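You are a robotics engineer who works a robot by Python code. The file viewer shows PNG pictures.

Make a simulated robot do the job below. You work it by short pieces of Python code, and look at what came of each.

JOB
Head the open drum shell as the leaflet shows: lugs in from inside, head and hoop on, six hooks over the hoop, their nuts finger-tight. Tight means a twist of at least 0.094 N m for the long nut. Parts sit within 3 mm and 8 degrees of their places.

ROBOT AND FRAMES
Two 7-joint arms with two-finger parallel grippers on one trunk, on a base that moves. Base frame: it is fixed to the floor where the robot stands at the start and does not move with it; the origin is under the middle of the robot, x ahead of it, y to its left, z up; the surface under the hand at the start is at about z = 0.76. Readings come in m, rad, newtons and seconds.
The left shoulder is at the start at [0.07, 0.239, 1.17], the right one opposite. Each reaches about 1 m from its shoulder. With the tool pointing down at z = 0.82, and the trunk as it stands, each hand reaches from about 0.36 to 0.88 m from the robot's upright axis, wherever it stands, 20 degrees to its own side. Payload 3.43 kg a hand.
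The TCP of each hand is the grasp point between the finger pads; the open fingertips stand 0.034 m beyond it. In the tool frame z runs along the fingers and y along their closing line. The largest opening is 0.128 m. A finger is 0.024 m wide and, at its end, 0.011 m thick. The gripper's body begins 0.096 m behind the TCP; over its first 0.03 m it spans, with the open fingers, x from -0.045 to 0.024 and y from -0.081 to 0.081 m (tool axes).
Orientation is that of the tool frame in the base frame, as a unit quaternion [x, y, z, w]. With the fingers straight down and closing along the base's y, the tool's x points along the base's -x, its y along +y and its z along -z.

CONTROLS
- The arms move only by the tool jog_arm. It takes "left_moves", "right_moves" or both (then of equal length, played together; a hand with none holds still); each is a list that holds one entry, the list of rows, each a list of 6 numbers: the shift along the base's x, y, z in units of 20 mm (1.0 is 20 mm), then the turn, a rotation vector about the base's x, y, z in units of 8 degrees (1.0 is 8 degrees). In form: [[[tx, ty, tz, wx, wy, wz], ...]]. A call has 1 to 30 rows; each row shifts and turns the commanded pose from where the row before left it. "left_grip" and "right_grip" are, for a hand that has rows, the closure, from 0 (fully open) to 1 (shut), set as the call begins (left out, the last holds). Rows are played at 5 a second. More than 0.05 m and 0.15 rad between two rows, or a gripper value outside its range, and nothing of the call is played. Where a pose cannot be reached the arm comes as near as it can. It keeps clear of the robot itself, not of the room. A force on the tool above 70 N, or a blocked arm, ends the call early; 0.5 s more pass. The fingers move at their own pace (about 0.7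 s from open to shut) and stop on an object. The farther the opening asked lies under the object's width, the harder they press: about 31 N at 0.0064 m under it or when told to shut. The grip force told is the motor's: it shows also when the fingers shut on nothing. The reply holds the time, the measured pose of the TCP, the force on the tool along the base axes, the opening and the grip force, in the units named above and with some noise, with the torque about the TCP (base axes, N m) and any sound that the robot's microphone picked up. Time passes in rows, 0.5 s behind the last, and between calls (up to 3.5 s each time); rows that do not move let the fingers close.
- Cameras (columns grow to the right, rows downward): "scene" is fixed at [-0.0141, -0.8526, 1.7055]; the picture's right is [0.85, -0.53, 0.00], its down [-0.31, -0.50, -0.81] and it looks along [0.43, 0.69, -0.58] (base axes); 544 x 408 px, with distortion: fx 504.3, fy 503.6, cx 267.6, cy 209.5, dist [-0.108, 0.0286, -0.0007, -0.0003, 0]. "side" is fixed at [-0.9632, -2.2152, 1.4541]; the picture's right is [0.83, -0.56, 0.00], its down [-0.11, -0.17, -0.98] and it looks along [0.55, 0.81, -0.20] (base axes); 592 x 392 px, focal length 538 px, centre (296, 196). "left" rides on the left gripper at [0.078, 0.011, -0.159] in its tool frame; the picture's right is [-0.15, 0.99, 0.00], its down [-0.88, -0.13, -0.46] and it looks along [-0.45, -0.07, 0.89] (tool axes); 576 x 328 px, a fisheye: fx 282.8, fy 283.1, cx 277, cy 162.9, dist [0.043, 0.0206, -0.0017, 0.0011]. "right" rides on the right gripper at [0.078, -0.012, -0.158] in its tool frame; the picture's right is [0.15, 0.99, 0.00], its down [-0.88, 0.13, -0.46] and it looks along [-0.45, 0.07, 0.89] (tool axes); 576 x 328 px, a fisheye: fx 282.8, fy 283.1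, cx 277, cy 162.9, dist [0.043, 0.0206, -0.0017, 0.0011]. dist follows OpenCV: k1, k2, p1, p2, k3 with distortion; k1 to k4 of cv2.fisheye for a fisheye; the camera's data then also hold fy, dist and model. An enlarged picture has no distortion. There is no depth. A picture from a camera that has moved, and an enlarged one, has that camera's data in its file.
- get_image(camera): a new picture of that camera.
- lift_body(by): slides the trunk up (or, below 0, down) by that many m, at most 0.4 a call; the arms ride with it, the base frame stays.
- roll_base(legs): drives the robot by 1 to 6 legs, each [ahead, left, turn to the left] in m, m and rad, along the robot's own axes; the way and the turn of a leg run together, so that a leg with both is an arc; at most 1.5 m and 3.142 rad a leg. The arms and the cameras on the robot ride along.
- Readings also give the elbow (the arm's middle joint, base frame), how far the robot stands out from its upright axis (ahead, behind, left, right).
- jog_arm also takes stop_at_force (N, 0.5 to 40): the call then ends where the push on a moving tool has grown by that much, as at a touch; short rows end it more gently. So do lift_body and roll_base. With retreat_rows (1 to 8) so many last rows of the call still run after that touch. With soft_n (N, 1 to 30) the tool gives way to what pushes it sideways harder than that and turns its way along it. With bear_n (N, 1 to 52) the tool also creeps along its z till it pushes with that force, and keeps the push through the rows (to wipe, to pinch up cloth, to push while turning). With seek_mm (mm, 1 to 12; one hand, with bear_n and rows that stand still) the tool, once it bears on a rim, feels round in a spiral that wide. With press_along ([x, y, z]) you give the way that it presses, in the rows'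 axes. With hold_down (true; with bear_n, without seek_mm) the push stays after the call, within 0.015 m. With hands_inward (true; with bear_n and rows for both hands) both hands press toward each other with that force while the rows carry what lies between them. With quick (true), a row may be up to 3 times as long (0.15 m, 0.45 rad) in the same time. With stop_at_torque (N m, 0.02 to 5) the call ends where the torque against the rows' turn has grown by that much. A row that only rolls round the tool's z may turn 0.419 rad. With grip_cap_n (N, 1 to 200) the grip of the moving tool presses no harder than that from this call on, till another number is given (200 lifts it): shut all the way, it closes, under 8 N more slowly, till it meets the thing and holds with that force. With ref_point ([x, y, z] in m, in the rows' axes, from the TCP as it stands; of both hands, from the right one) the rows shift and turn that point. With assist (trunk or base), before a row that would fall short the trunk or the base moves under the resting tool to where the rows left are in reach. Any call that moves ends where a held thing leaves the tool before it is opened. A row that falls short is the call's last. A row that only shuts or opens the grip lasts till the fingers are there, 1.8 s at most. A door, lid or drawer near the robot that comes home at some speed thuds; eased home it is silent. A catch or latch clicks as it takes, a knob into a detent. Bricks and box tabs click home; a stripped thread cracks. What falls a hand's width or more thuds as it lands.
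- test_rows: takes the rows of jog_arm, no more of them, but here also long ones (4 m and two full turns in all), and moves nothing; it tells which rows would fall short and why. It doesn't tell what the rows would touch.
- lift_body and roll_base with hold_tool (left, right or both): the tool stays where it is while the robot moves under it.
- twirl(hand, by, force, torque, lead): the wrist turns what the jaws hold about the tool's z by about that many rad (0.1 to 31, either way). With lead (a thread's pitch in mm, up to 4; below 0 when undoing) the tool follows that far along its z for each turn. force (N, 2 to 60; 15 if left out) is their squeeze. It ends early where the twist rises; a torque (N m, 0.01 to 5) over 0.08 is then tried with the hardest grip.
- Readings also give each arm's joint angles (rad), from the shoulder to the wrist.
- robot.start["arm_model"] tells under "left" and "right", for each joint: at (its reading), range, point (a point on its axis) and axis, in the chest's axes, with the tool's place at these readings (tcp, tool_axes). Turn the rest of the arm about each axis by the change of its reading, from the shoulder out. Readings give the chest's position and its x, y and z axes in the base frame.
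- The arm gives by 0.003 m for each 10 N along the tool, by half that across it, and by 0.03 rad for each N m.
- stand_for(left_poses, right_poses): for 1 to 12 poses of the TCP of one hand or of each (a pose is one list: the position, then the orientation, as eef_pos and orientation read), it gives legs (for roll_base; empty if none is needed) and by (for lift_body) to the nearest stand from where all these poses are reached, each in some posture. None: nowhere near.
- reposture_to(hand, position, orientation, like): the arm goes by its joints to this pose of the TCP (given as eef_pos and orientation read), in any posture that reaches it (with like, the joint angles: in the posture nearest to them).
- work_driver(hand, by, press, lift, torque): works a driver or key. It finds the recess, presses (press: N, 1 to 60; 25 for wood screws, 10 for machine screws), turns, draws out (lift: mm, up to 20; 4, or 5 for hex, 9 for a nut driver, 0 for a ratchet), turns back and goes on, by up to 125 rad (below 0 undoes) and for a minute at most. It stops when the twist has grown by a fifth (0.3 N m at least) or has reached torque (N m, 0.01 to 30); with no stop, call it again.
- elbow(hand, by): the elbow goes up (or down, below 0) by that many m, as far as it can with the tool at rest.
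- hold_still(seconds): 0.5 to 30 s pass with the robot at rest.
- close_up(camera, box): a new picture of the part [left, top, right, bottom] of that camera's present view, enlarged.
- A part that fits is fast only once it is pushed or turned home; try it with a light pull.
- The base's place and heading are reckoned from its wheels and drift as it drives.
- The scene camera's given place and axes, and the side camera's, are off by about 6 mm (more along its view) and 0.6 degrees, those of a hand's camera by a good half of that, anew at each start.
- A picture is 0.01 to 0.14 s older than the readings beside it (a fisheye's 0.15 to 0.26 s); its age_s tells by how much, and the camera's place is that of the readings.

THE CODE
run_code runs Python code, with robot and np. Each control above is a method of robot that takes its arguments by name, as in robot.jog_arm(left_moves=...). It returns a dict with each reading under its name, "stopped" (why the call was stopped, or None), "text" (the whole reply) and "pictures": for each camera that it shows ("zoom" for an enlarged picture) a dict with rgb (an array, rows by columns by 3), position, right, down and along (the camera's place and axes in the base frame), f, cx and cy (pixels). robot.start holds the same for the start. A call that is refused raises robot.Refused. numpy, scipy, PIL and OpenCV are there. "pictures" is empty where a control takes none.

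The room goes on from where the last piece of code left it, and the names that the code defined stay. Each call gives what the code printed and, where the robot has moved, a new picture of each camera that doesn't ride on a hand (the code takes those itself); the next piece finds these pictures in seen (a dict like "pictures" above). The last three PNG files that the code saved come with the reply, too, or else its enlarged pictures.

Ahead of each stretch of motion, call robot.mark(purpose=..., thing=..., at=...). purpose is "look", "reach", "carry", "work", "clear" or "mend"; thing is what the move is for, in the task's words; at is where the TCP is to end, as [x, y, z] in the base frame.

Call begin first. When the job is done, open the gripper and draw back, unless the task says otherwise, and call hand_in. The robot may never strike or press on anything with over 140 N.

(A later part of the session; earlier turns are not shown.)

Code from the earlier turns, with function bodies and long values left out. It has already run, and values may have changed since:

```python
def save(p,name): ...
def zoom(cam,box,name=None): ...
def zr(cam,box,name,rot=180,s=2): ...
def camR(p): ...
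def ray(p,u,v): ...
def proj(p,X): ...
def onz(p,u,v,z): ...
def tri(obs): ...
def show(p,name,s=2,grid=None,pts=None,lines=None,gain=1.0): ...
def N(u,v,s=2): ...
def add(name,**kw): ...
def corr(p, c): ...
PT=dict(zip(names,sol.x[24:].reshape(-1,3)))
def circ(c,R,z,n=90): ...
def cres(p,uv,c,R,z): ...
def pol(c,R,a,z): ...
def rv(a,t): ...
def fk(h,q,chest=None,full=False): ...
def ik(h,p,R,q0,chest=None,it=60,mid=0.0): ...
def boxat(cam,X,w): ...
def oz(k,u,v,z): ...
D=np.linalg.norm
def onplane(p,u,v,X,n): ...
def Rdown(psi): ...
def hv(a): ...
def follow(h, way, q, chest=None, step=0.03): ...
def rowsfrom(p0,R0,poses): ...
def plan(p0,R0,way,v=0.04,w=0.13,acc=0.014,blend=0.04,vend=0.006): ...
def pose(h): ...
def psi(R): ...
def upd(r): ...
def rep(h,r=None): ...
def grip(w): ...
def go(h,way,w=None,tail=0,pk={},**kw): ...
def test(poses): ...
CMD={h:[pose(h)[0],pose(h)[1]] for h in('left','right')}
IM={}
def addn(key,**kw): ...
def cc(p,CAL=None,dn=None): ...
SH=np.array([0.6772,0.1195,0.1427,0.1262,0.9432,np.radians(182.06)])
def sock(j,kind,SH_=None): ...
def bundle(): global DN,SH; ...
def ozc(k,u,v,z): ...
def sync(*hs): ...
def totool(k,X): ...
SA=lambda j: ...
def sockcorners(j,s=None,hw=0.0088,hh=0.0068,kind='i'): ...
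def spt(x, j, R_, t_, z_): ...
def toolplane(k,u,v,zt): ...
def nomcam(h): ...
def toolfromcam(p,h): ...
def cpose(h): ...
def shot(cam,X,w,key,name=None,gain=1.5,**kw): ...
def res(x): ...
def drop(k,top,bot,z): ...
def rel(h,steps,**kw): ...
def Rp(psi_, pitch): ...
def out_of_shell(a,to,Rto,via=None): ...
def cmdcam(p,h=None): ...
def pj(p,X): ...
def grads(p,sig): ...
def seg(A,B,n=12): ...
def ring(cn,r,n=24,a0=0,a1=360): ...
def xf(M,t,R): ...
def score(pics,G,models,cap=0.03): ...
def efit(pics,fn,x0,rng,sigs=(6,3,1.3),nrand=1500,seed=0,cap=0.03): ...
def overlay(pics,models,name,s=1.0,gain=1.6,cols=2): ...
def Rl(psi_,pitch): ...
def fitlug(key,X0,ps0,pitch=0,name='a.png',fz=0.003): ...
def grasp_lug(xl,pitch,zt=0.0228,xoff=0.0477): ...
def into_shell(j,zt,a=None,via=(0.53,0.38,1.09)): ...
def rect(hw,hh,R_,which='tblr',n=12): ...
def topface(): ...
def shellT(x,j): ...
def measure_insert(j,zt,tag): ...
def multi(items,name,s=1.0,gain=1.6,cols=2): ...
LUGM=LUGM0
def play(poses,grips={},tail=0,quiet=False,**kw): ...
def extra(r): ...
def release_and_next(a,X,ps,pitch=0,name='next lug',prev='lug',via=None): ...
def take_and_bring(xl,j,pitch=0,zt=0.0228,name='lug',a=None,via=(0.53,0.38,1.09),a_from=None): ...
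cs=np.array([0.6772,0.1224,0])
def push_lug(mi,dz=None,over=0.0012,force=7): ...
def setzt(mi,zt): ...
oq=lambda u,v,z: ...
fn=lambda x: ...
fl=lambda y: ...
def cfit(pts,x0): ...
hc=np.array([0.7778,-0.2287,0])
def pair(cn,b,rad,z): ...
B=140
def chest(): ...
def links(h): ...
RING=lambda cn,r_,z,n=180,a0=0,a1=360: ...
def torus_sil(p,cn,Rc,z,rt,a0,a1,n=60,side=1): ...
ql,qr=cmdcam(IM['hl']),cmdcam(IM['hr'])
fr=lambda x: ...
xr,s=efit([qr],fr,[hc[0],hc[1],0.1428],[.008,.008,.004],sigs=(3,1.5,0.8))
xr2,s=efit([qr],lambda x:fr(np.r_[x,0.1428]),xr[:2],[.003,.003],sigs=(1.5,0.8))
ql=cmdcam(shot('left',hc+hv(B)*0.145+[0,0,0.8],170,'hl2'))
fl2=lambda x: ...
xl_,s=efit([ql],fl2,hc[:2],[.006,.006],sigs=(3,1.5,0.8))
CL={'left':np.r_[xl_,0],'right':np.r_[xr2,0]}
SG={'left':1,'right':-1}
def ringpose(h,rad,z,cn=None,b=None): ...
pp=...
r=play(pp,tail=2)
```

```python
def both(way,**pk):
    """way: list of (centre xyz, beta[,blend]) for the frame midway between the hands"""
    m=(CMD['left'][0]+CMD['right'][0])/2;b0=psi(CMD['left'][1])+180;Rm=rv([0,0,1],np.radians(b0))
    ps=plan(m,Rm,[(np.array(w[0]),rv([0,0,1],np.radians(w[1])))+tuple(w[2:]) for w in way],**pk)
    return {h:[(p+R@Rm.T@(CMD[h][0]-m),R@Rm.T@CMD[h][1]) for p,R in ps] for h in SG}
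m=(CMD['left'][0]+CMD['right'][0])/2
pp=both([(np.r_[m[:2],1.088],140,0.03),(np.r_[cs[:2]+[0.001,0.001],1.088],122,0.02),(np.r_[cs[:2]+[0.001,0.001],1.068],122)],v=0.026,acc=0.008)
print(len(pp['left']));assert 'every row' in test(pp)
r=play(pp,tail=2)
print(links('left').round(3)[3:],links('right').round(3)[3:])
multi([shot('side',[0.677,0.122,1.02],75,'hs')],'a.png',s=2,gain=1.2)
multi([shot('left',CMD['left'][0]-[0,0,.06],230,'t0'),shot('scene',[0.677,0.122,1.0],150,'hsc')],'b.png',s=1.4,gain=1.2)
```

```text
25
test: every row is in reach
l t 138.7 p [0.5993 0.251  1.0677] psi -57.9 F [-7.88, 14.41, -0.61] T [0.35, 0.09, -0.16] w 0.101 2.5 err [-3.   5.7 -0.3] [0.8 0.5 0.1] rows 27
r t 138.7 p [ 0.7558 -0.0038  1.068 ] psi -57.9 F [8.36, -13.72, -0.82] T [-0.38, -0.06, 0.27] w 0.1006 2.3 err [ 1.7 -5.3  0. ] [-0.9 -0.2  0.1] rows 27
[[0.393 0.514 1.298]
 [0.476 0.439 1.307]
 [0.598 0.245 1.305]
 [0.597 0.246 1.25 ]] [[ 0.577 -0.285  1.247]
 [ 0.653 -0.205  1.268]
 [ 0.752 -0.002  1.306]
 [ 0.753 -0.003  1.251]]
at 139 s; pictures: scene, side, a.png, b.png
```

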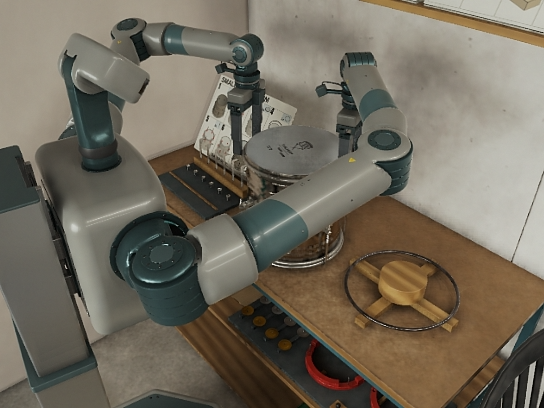

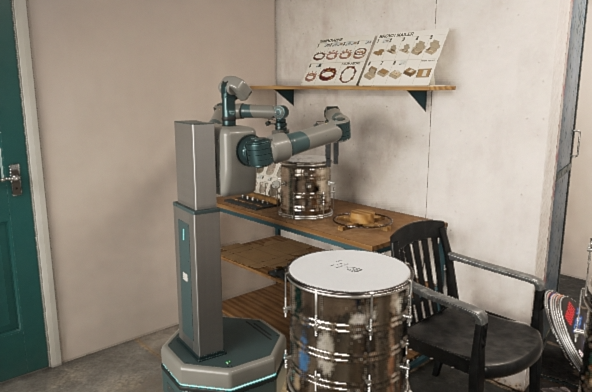

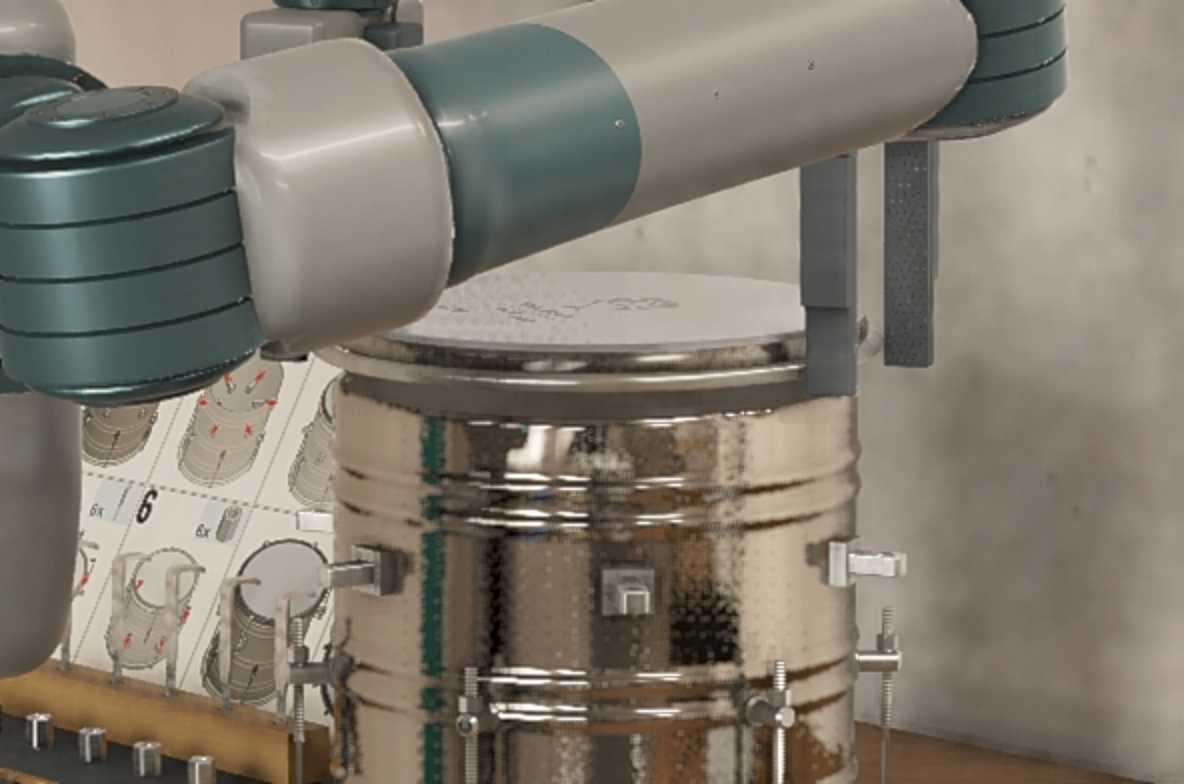

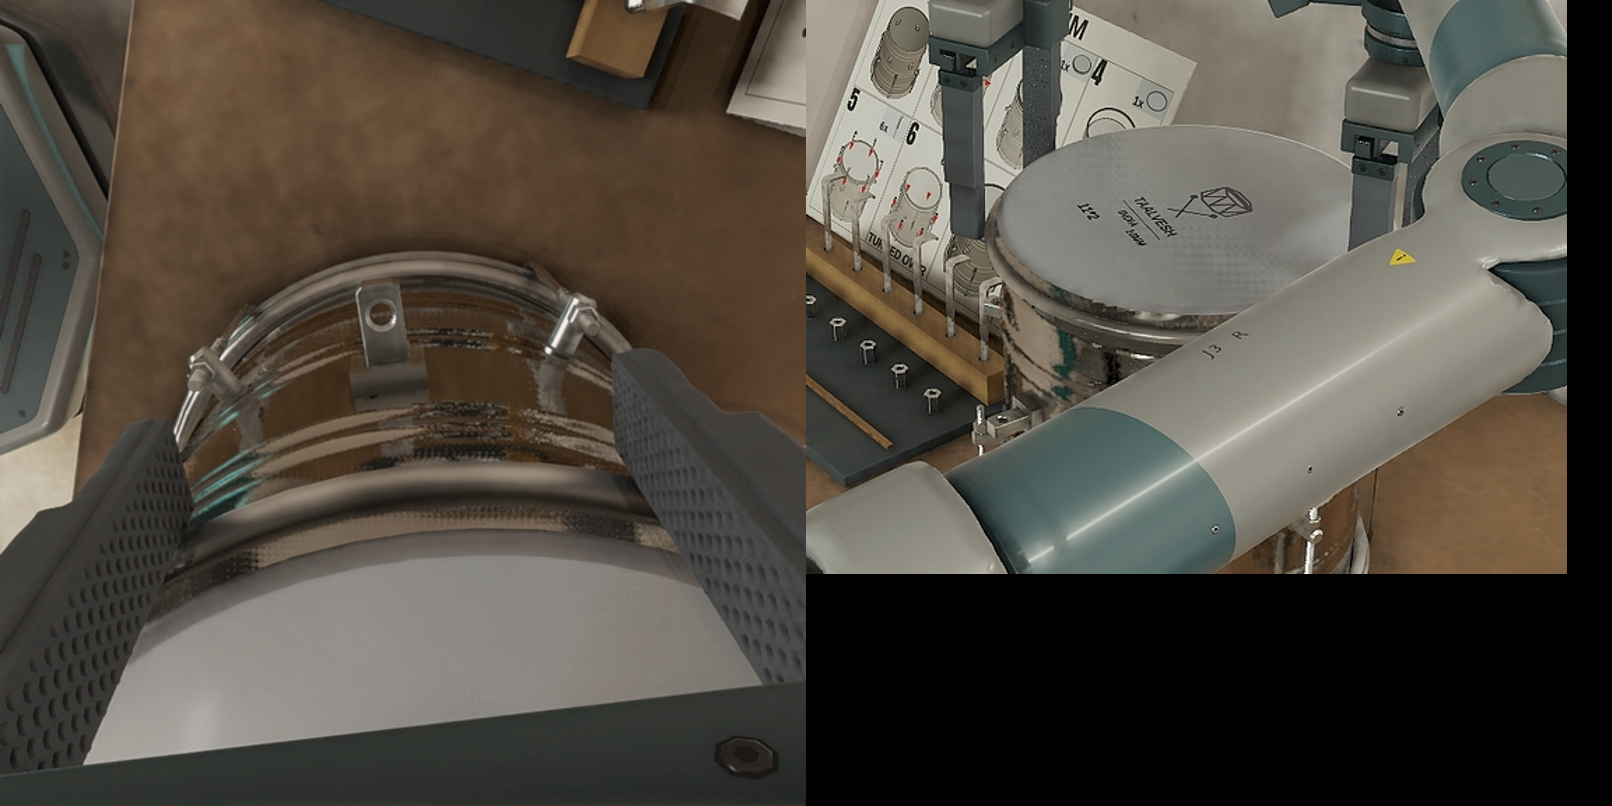

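```python
p=shot('left',sock(5,0.155),70,'t0');q=cc(p)
LUG_OUT=LUGM[np.r_[8:20,28:40,40:72]]
fo=lambda y:[xf(LUG_OUT,np.array([y[0],y[1],0.9472]),Rl(y[2],0))]
X0=cs+hv(121.9)*0.1595
y,s=efit([q],fo,[X0[0],X0[1],121.9],[.005,.005,2],cap=0.02);print(y,s,X0)
overlay([q],fo(y),'a.png')
ringpt=p['tcp']+p['R']@[0,0,0.022];u=hv(122);w=hv(212)
print('lug lateral rel. to finger mid-plane mm',((np.r_[y[:2],0]-ringpt)@w)*1000,'radial: lug hole - tcp',((np.r_[y[:2],0]-ringpt)@u)*1000,'expected',159.5-D(pose('left')[0]-pose('right')[0])*500-0.35)
pr_=cpose('right')[0];print('right tcp',pr_,pose('right')[0],'left',p['tcp'])
```

```text
[  0.5903   0.2596 122.2804] 1.689011909871245 [0.5929 0.2578 0.    ]
lug lateral rel. to finger mid-plane mm 2.2425644658283486 radial: lug hole - tcp 11.837087791369989 expected 9.637977072076234
right tcp [ 0.7548 -0.003   1.0671] [ 0.7558 -0.0038  1.068 ] left [0.5986 0.2504 1.0666]
at 139 s; pictures: a.png
```

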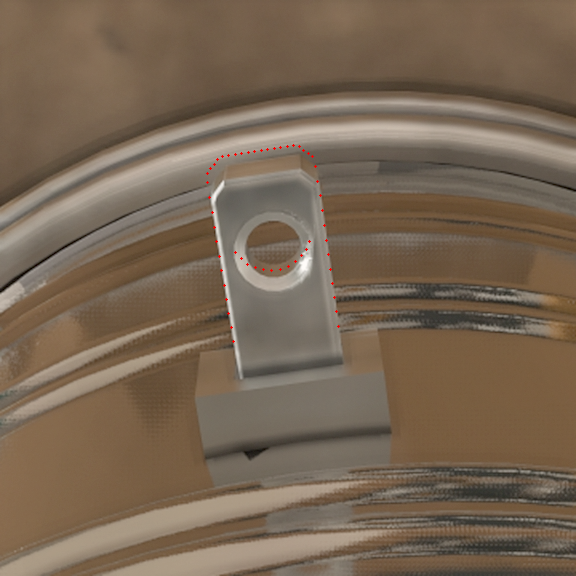

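```python
m=(CMD['left'][0]+CMD['right'][0])/2;m2=m+hv(212)*0.002
def bothrel(steps,**kw): return play({h:[(CMD[h][0]+np.array(s),CMD[h][1]) for s in steps] for h in SG},**kw)
d=hv(212)*0.002
r=bothrel([d*0.6+[0,0,-0.003],d+[0,0,-0.008]]+[d+[0,0,-z] for z in(0.012,0.016,0.019,0.022,0.025,0.028,0.031,0.033,0.035,0.037,0.037)],stop_at_force=5)
multi([shot('side',[0.677,0.122,1.0],75,'hs')],'a.png',s=2,gain=1.2)
```

```text
l t 141.8 p [0.5971 0.2503 1.0325] psi -58.0 F [0.1, 1.9, -1.1] T [0.04, 0.0, -0.08] w 0.1001 0.0 err [-3.5  6.1  1.5] [0.6 0.7 0. ] rows 13
r t 141.8 p [ 0.7554 -0.0057  1.0344] psi -58.0 F [0.7, -0.5, 0.0] T [-0.04, -0.03, 0.05] w 0.1 0.7 err [ 3.  -6.2  3.4] [-1.4 -0.1  0. ] rows 13
  >> stopped in row 13 (left hand): the force on the tool changed by as much as was asked; the commanded pose now lies on the row's line, as far along as the tool got
at 142 s; pictures: scene, side, a.png
```

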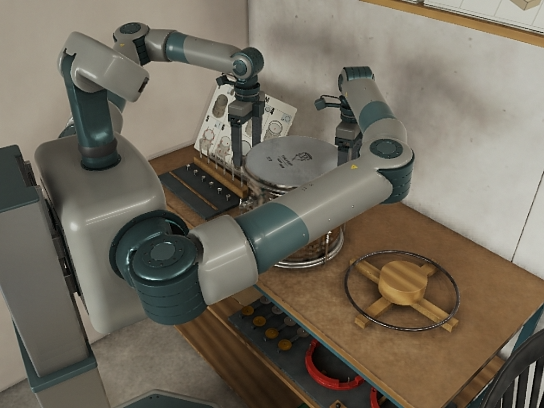

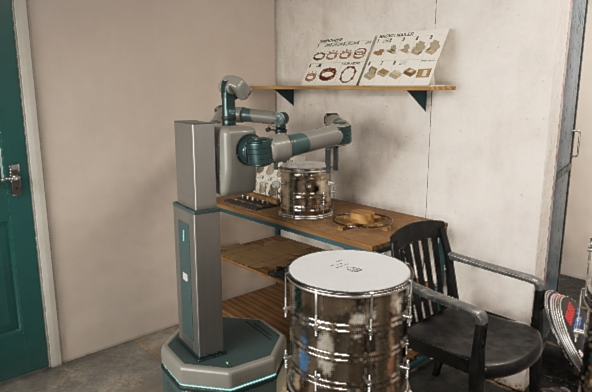

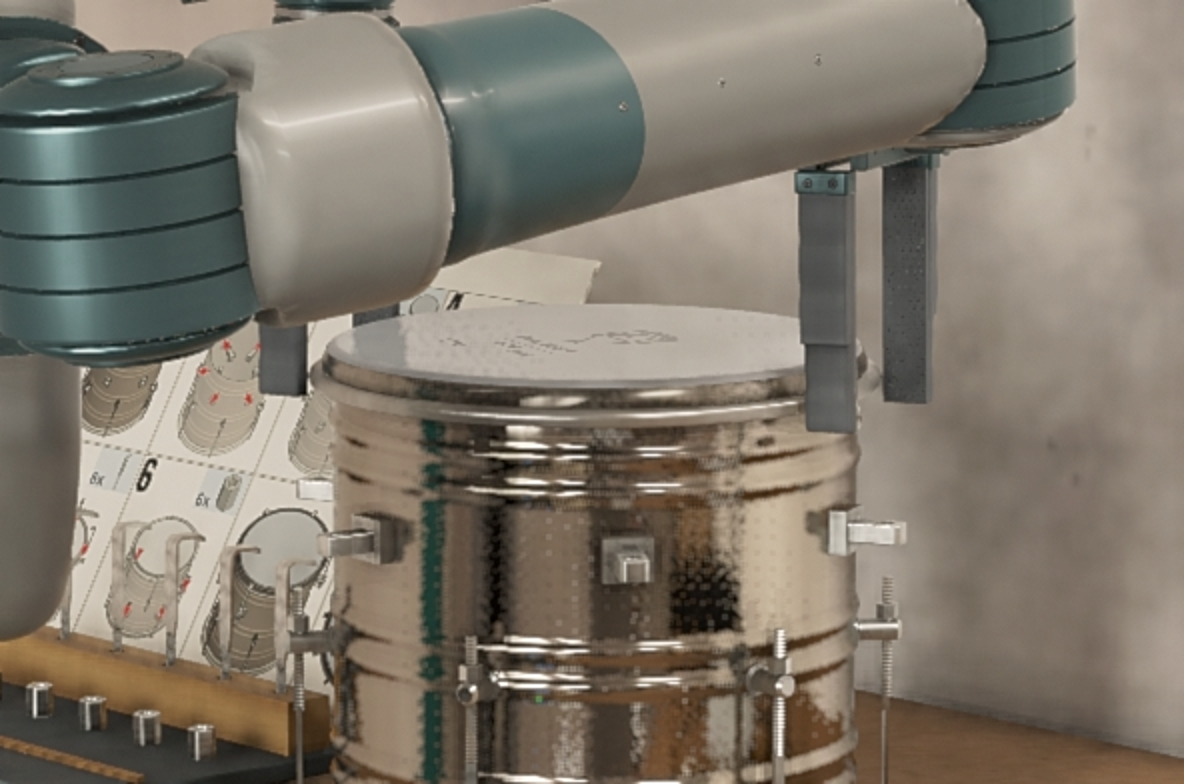

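```python
sync('left','right')
qs=cc(IM['hs']);qc=cc(shot('scene',[0.677,0.122,1.0],130,'hsc'))
cb=np.array([SH[0],SH[1],0])
overlay([qs,qc],[np.r_[RING(cb,0.1347,1.0265,120),RING(cb,0.1428,1.0115,120)]]*2,'a.png',s=2,gain=1.2,cols=1)
```

```text
at 142 s; pictures: a.png
```

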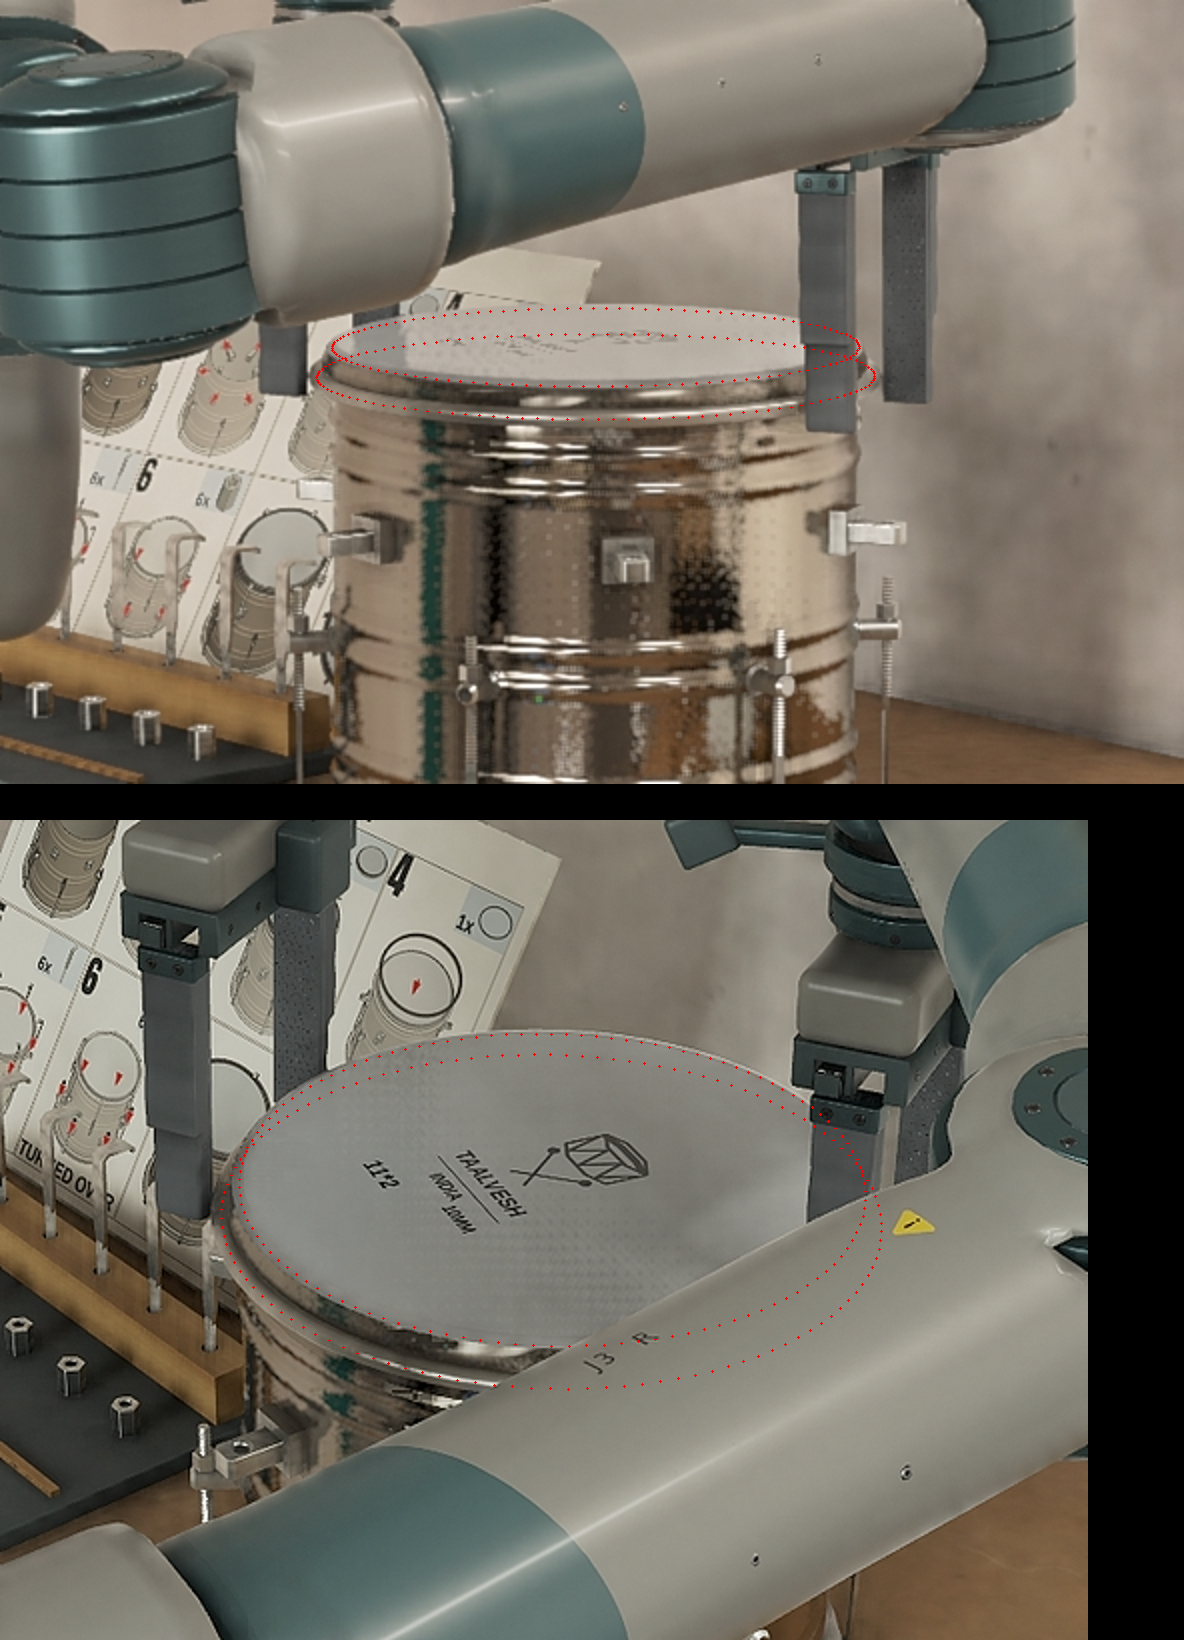

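```python
hc=np.array([0.7783,-0.2275,0]);B=140
pp={}
for h in SG:
    p0,R0=CMD[h];o=SG[h]*hv(122)*0.008;Hh=ringpose(h,0.163,0.88,hc)
    up=np.r_[(p0+o)[:2],1.09]
    pp[h]=plan(p0,R0,[(p0+o+[0,0,0.003],Rdown(-58),0.005),(up,Rdown(-58),0.03),(np.r_[Hh[0][:2]+[0,-0.004],1.09],Hh[1],0.05),Hh],v=0.04 if h=='left' else 0.04)
print([len(x) for x in pp.values()]);assert 'every row' in test(pp)
dmin=min(D((a_[0]-b_[0])[:2]) for a_,b_ in zip(pp['left'],pp['right']));print(dmin)
robot.mark(purpose='reach',thing='hoop',at=list(pp['left'][-1][0]))
r=play(pp,tail=1)
print(links('left').round(3)[3:])
ql=cmdcam(shot('left',hc+hv(B)*0.145+[0,0,0.785],200,'hl'));qr=cmdcam(shot('right',hc-hv(B)*0.145+[0,0,0.785],280,'hr'))
HZ=0.7835
fl2=lambda x:[np.r_[torus_sil(ql,x[:2],0.1465,HZ,0.004,B-24,B+32,60),torus_sil(ql,x[:2],0.1465,HZ,0.004,B-24,B+30,60,-1)]]
fr=lambda x:[np.r_[torus_sil(qr,x[:2],0.1465,HZ,0.004,B+110,B+235,100),torus_sil(qr,x[:2],0.1465,HZ,0.004,B+110,B+235,100,-1)]]
xl_,s=efit([ql],fl2,hc[:2],[.006,.006],sigs=(3,1.5,0.8),nrand=400);xr2,s2=efit([qr],fr,hc[:2],[.006,.006],sigs=(3,1.5,0.8),nrand=400);print(xl_,s,xr2,s2)
overlay([ql,qr],fl2(xl_)+fr(xr2),'a.png',s=1.3,gain=1.2)
```

```text
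[19, 18]
test: every row is in reach
0.3169896828425386
l t 146.2 p [ 0.6527 -0.1258  0.8802] psi -39.9 F [0.5, 0.6, 0.2] T [0.0, 0.0, -0.01] w 0.1001 0.0 err [-0.7 -3.1  0.2] [-0.  -0.1  0.1] rows 20
r t 146.2 p [ 0.9034 -0.3322  0.8798] psi -40.0 F [0.2, 0.1, 0.2] T [-0.01, 0.02, 0.0] w 0.0999 0.1 err [ 0.2  0.1 -0.2] [0.3 0.2 0. ] rows 20
[[ 0.576  0.18   1.244]
 [ 0.621  0.083  1.208]
 [ 0.649 -0.127  1.12 ]
 [ 0.649 -0.127  1.065]]
[ 0.7792 -0.2256] 1.5411608105823726 [ 0.7772 -0.2244] 1.149355191551443
at 146 s; pictures: scene, side, a.png
```

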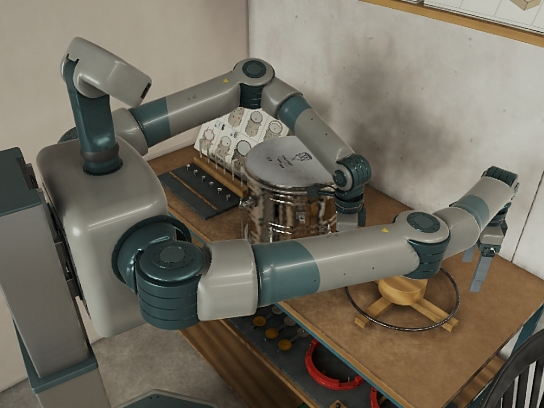

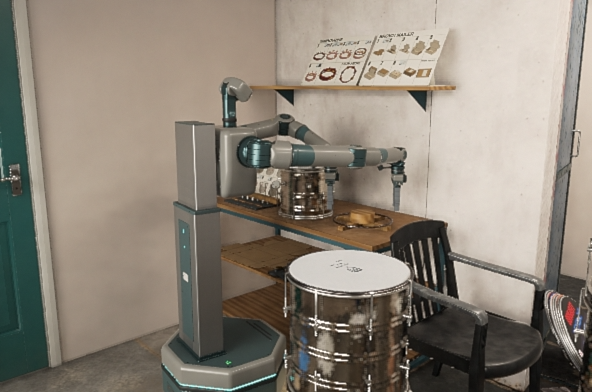

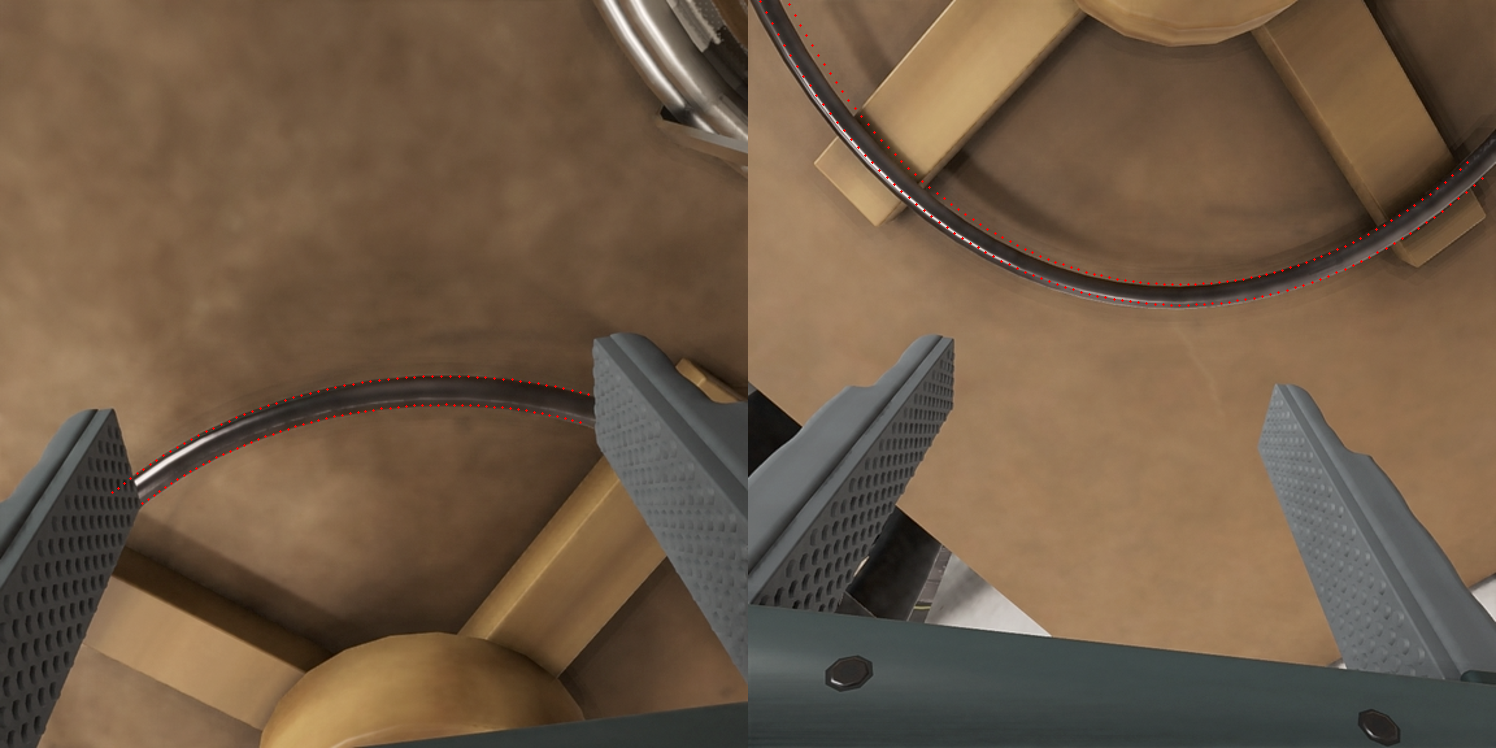

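```python
CL={'left':np.array([0.7792,-0.2254,0]),'right':np.array([0.7781,-0.2276,0])}
robot.mark(purpose='reach',thing='hoop',at=list(ringpose('left',0.15,0.806)[0]))
pp={h:plan(*CMD[h],[ringpose(h,0.161,0.809)+(0.006,),ringpose(h,0.151,0.806)],v=0.02,acc=0.008)+[ringpose(h,0.149,0.806),ringpose(h,0.1475,0.806)] for h in SG}
r=play(pp,tail=2)
print(links('left').round(3)[3:])
multi([shot('side',[0.74,-0.18,0.88],110,'t0')],'a.png',s=1.6,gain=1.2)
```

```text
l t 148.2 p [ 0.6626 -0.1312  0.8084] psi -40.0 F [-11.8, 8.16, 4.64] T [0.11, 0.27, -0.15] w 0.1004 0.5 err [-3.6 -0.6  2.4] [0.4 0.7 0. ] rows 10
r t 148.2 p [ 0.893  -0.3268  0.8065] psi -40.1 F [10.64, -7.44, 0.0] T [-0.21, -0.21, -0.06] w 0.1005 0.6 err [ 1.9 -4.4  0.5] [-0.3 -0.4 -0.1] rows 10
[[ 0.58   0.159  1.194]
 [ 0.628  0.068  1.149]
 [ 0.661 -0.134  1.045]
 [ 0.66  -0.133  0.99 ]]
at 148 s; pictures: scene, side, a.png
```

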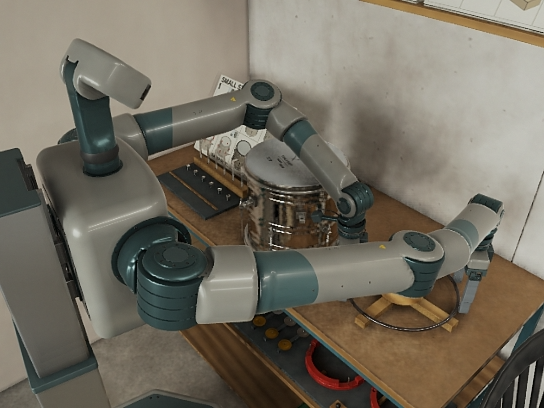

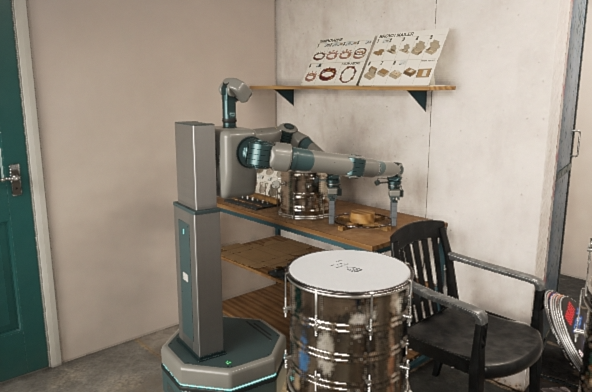

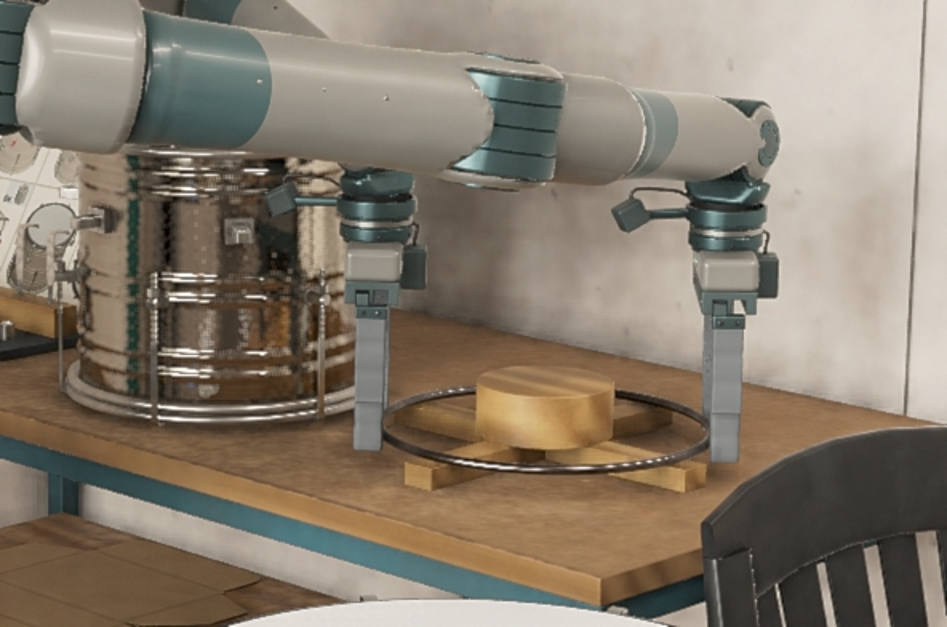

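```python
robot.mark(purpose='carry',thing='hoop',at=list(cs+hv(122)*0.15+[0,0,1.06]))
m=(CMD['left'][0]+CMD['right'][0])/2
tgt=cs[:2]+[-0.0003,0.0005]
pp=both([(np.r_[m[:2],1.09],140,0.03),(np.r_[tgt,1.09],122,0.02),(np.r_[tgt,1.064],122)],v=0.027,acc=0.007)
for h in SG: pp[h]=[(p_-SG[h]*hv(psi(R_)+180)*0.0007,R_) for p_,R_ in pp[h]]
print(len(pp['left']));assert 'every row' in test(pp)
r=play(pp,tail=2)
print((pose('left')[0]+pose('right')[0])/2)
multi([shot('left',CMD['left'][0]-[0,0,.04],230,'t0'),shot('right',CMD['right'][0]-[0,0,.04],280,'t1')],'b.png',s=1.4,gain=1.2)
multi([shot('side',[0.677,0.122,1.02],75,'hs')],'a.png',s=2,gain=1.2)
```

```text
27
test: every row is in reach
l t 154.6 p [0.5971 0.2497 1.0636] psi -58.2 F [-9.07, 13.06, -2.32] T [0.37, 0.19, -0.23] w 0.1009 2.4 err [-2.9  1.4 -0.4] [ 0.8  0.5 -0.2] rows 29
r t 154.6 p [ 0.7567 -0.0073  1.0643] psi -58.2 F [8.98, -12.41, -2.55] T [-0.33, -0.19, -0.03] w 0.1006 2.2 err [ 2.9 -4.8  0.3] [-0.8 -0.3 -0.2] rows 29
[0.6769 0.1212 1.064 ]
at 155 s; pictures: scene, side, b.png, a.png
```

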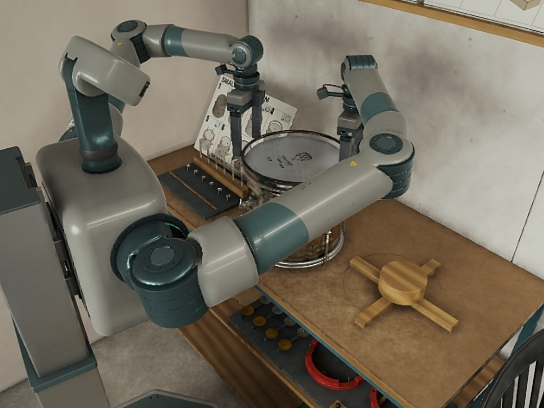

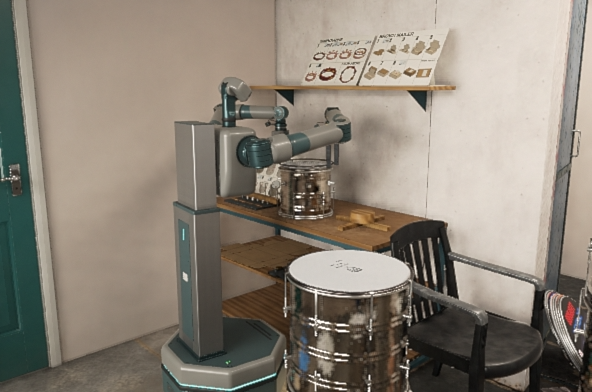

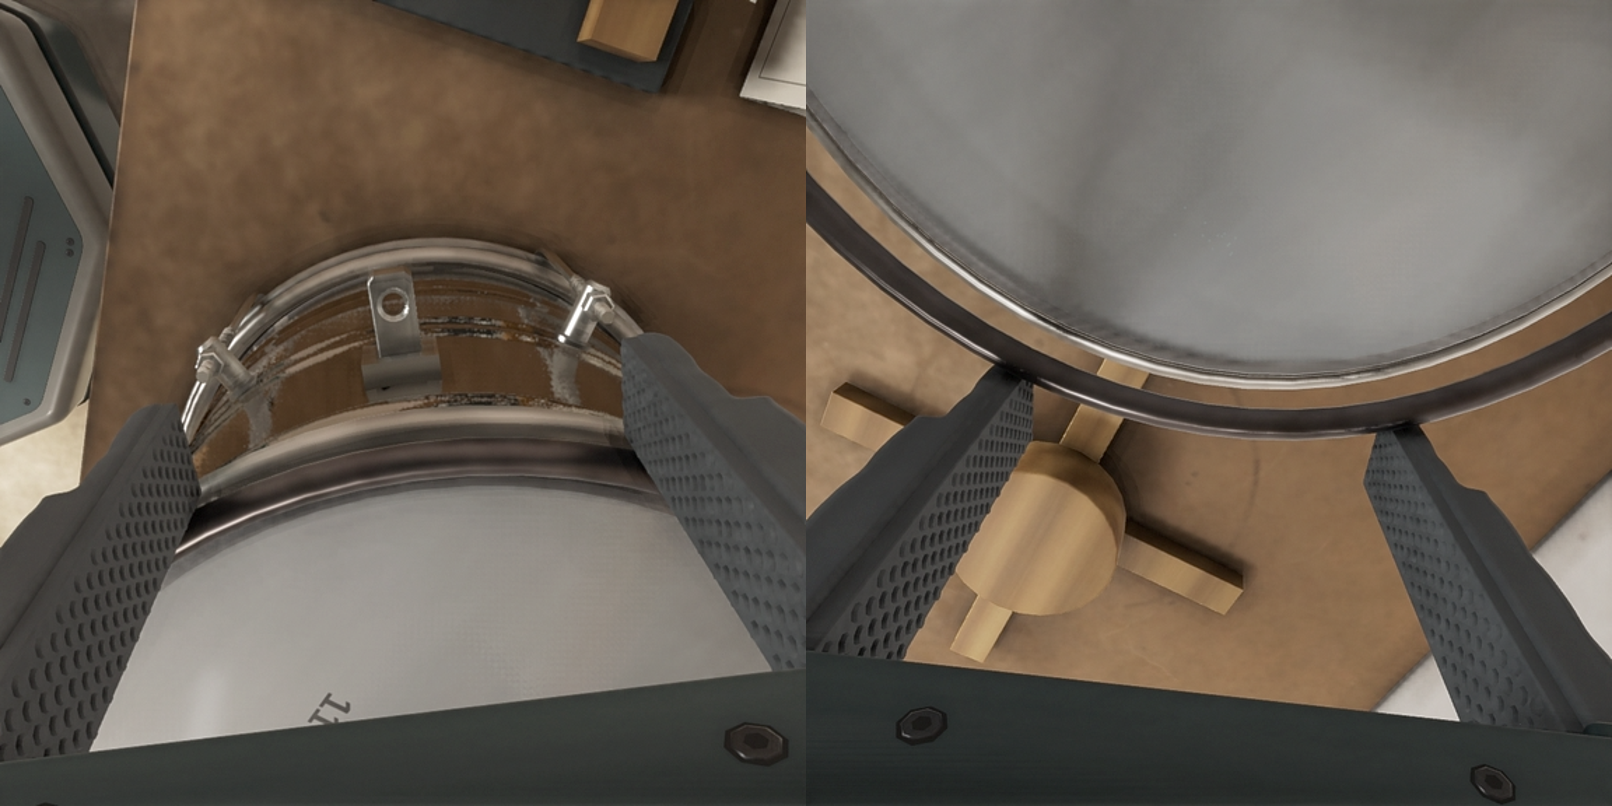

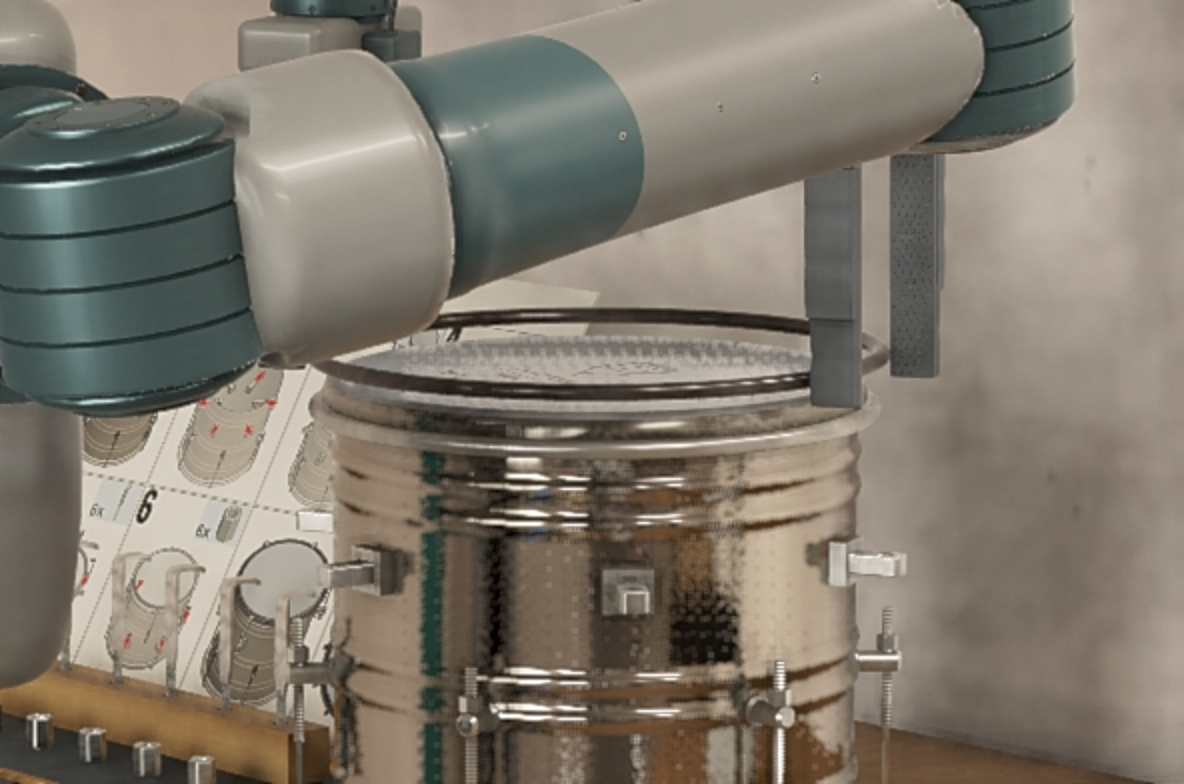

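```python
d=np.array([-0.0007,0.0008,0])
r=bothrel([d*0.6+[0,0,-0.002],d+[0,0,-0.006]]+[d+[0,0,-z] for z in(0.010,0.014,0.017,0.019,0.0205,0.0215)],tail=3)
multi([shot('side',[0.677,0.122,1.02],75,'hs')],'a.png',s=2,gain=1.2)
```

```text
l t 156.9 p [0.5975 0.2527 1.0471] psi -58.1 F [-7.83, 13.88, 4.23] T [0.36, 0.12, -0.27] w 0.1009 2.5 err [-1.8  3.6  4.6] [ 0.6  0.4 -0.1] rows 11
r t 156.9 p [ 0.757  -0.0057  1.0434] psi -58.2 F [8.33, -13.54, 1.97] T [-0.2, -0.26, 0.02] w 0.1009 2.8 err [ 3.9 -4.   0.9] [-0.4 -0.7 -0.2] rows 11
at 157 s; pictures: scene, side, a.png
```

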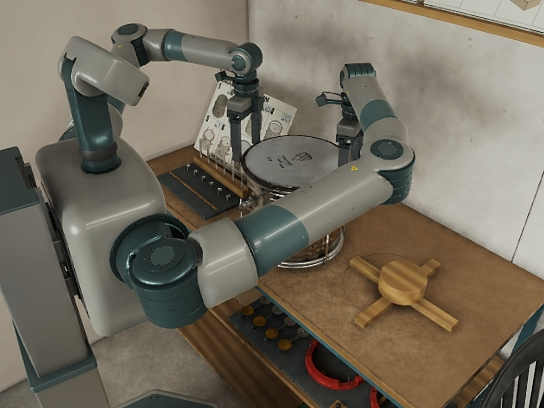

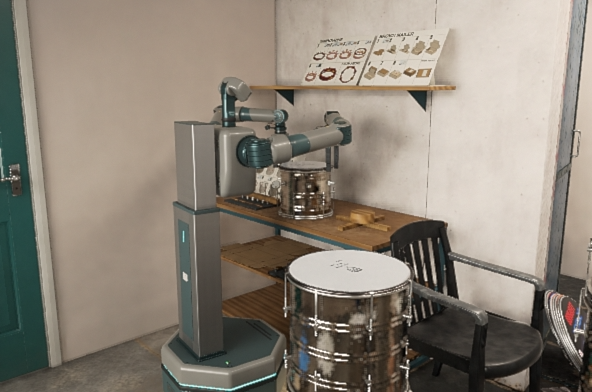

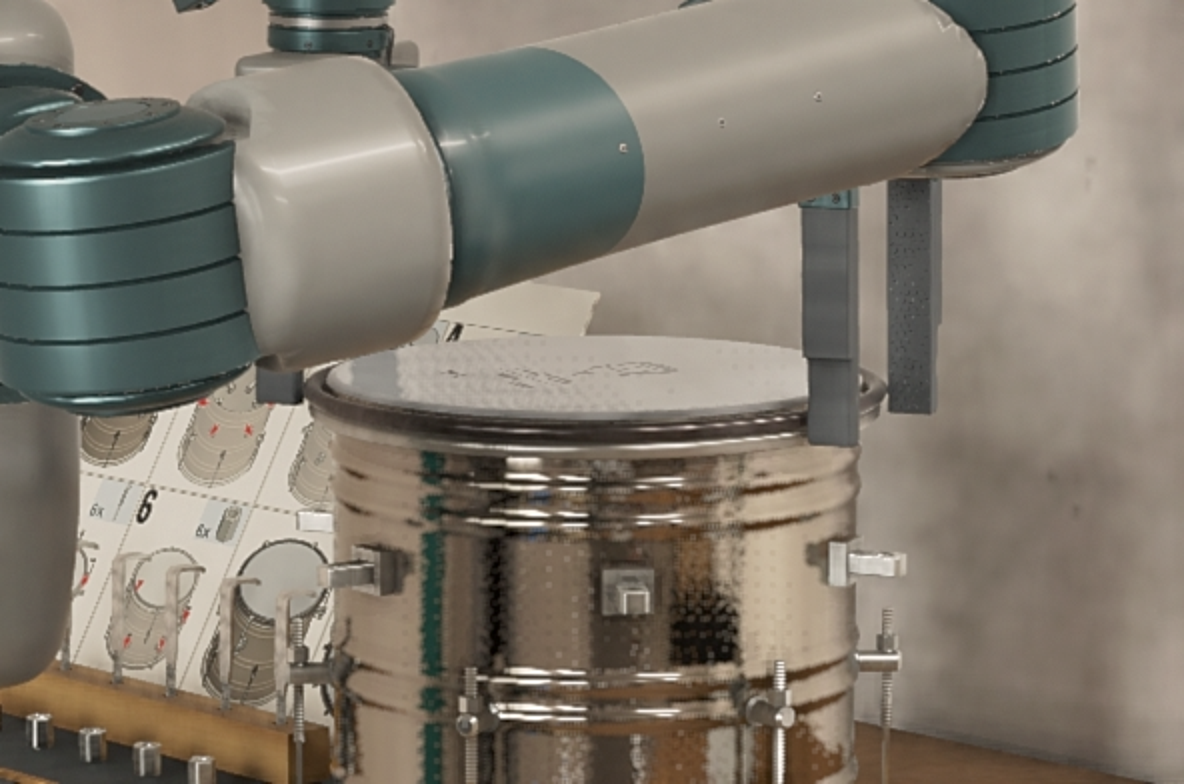

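```python
HK={i:PT['H%d'%i]+[-0.0008,0.001,0] for i in range(1,7)};print(HK)
LO=np.array([0.0003,0.0022,0])   # ledger minus reading for the left hand
g=np.r_[(HK[6]+LO-hv(7)*0.004)[:2],0.935]
p0,R0=CMD['left'];o=hv(122)*0.016
pl=plan(p0,R0,[(p0+o+[0,0,0.004],R0,0.004),(p0+hv(122)*0.03+[0,0,0.012],R0,0.02),(np.r_[g[:2]+[-0.02,-0.005],1.04],Rdown(-8),0.05),(g,Rdown(7))])
p0,R0=CMD['right']
pr=plan(p0,R0,[(p0-o+[0,0,0.004],R0,0.004),(p0-hv(122)*0.03+[0,0,0.012],R0,0.02),(np.array([0.62,-0.40,1.08]),Rdown(-30))])
print(len(pl),len(pr));assert 'every row' in test({'left':pl,'right':pr})
robot.mark(purpose='clear',thing='hoop',at=list(pl[2][0]))
play({'left':pl[:4],'right':pr[:4]},quiet=True)
robot.mark(purpose='reach',thing='first hook',at=list(g))
r=play({'left':pl[4:],'right':pr[4:]},{'left':grip(0.026)},tail=1)
shot('left',HK[6]+[0,0,0.04],130,'hov');show(cmdcam(IM['hov']),'a.png',gain=1.4)
multi([shot('scene',[0.677,0.122,1.0],130,'hsc')],'b.png',s=2,gain=1.3)
multi([shot('side',HK[6]+[0,0.03,0.05],32,'t0')],'c.png',s=2,gain=1.2)
```

```text
{1: array([0.621 , 0.6381, 0.8023]), 2: array([0.6268, 0.5884, 0.8022]), 3: array([0.633 , 0.5387, 0.802 ]), 4: array([0.639 , 0.4894, 0.8019]), 5: array([0.6456, 0.4397, 0.8015]), 6: array([0.6515, 0.39  , 0.8018])}
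13 14
test: every row is in reach
l t 162.4 p [0.6475 0.389  0.9367] psi 7.1 F [0.4, 0.3, -0.3] T [0.02, 0.0, 0.03] w 0.0262 0.0 err [-0.3 -2.7  1.7] [ 0.  -0.1  0.1] rows 11
r t 162.4 p [ 0.6187 -0.4024  1.0796] psi -29.8 F [-0.6, 0.6, 0.6] T [-0.05, -0.01, 0.01] w 0.1 0.0 err [-1.3 -2.4 -0.4] [0.  0.1 0.2] rows 11
at 162 s; pictures: scene, side, a.png, b.png, c.png
```

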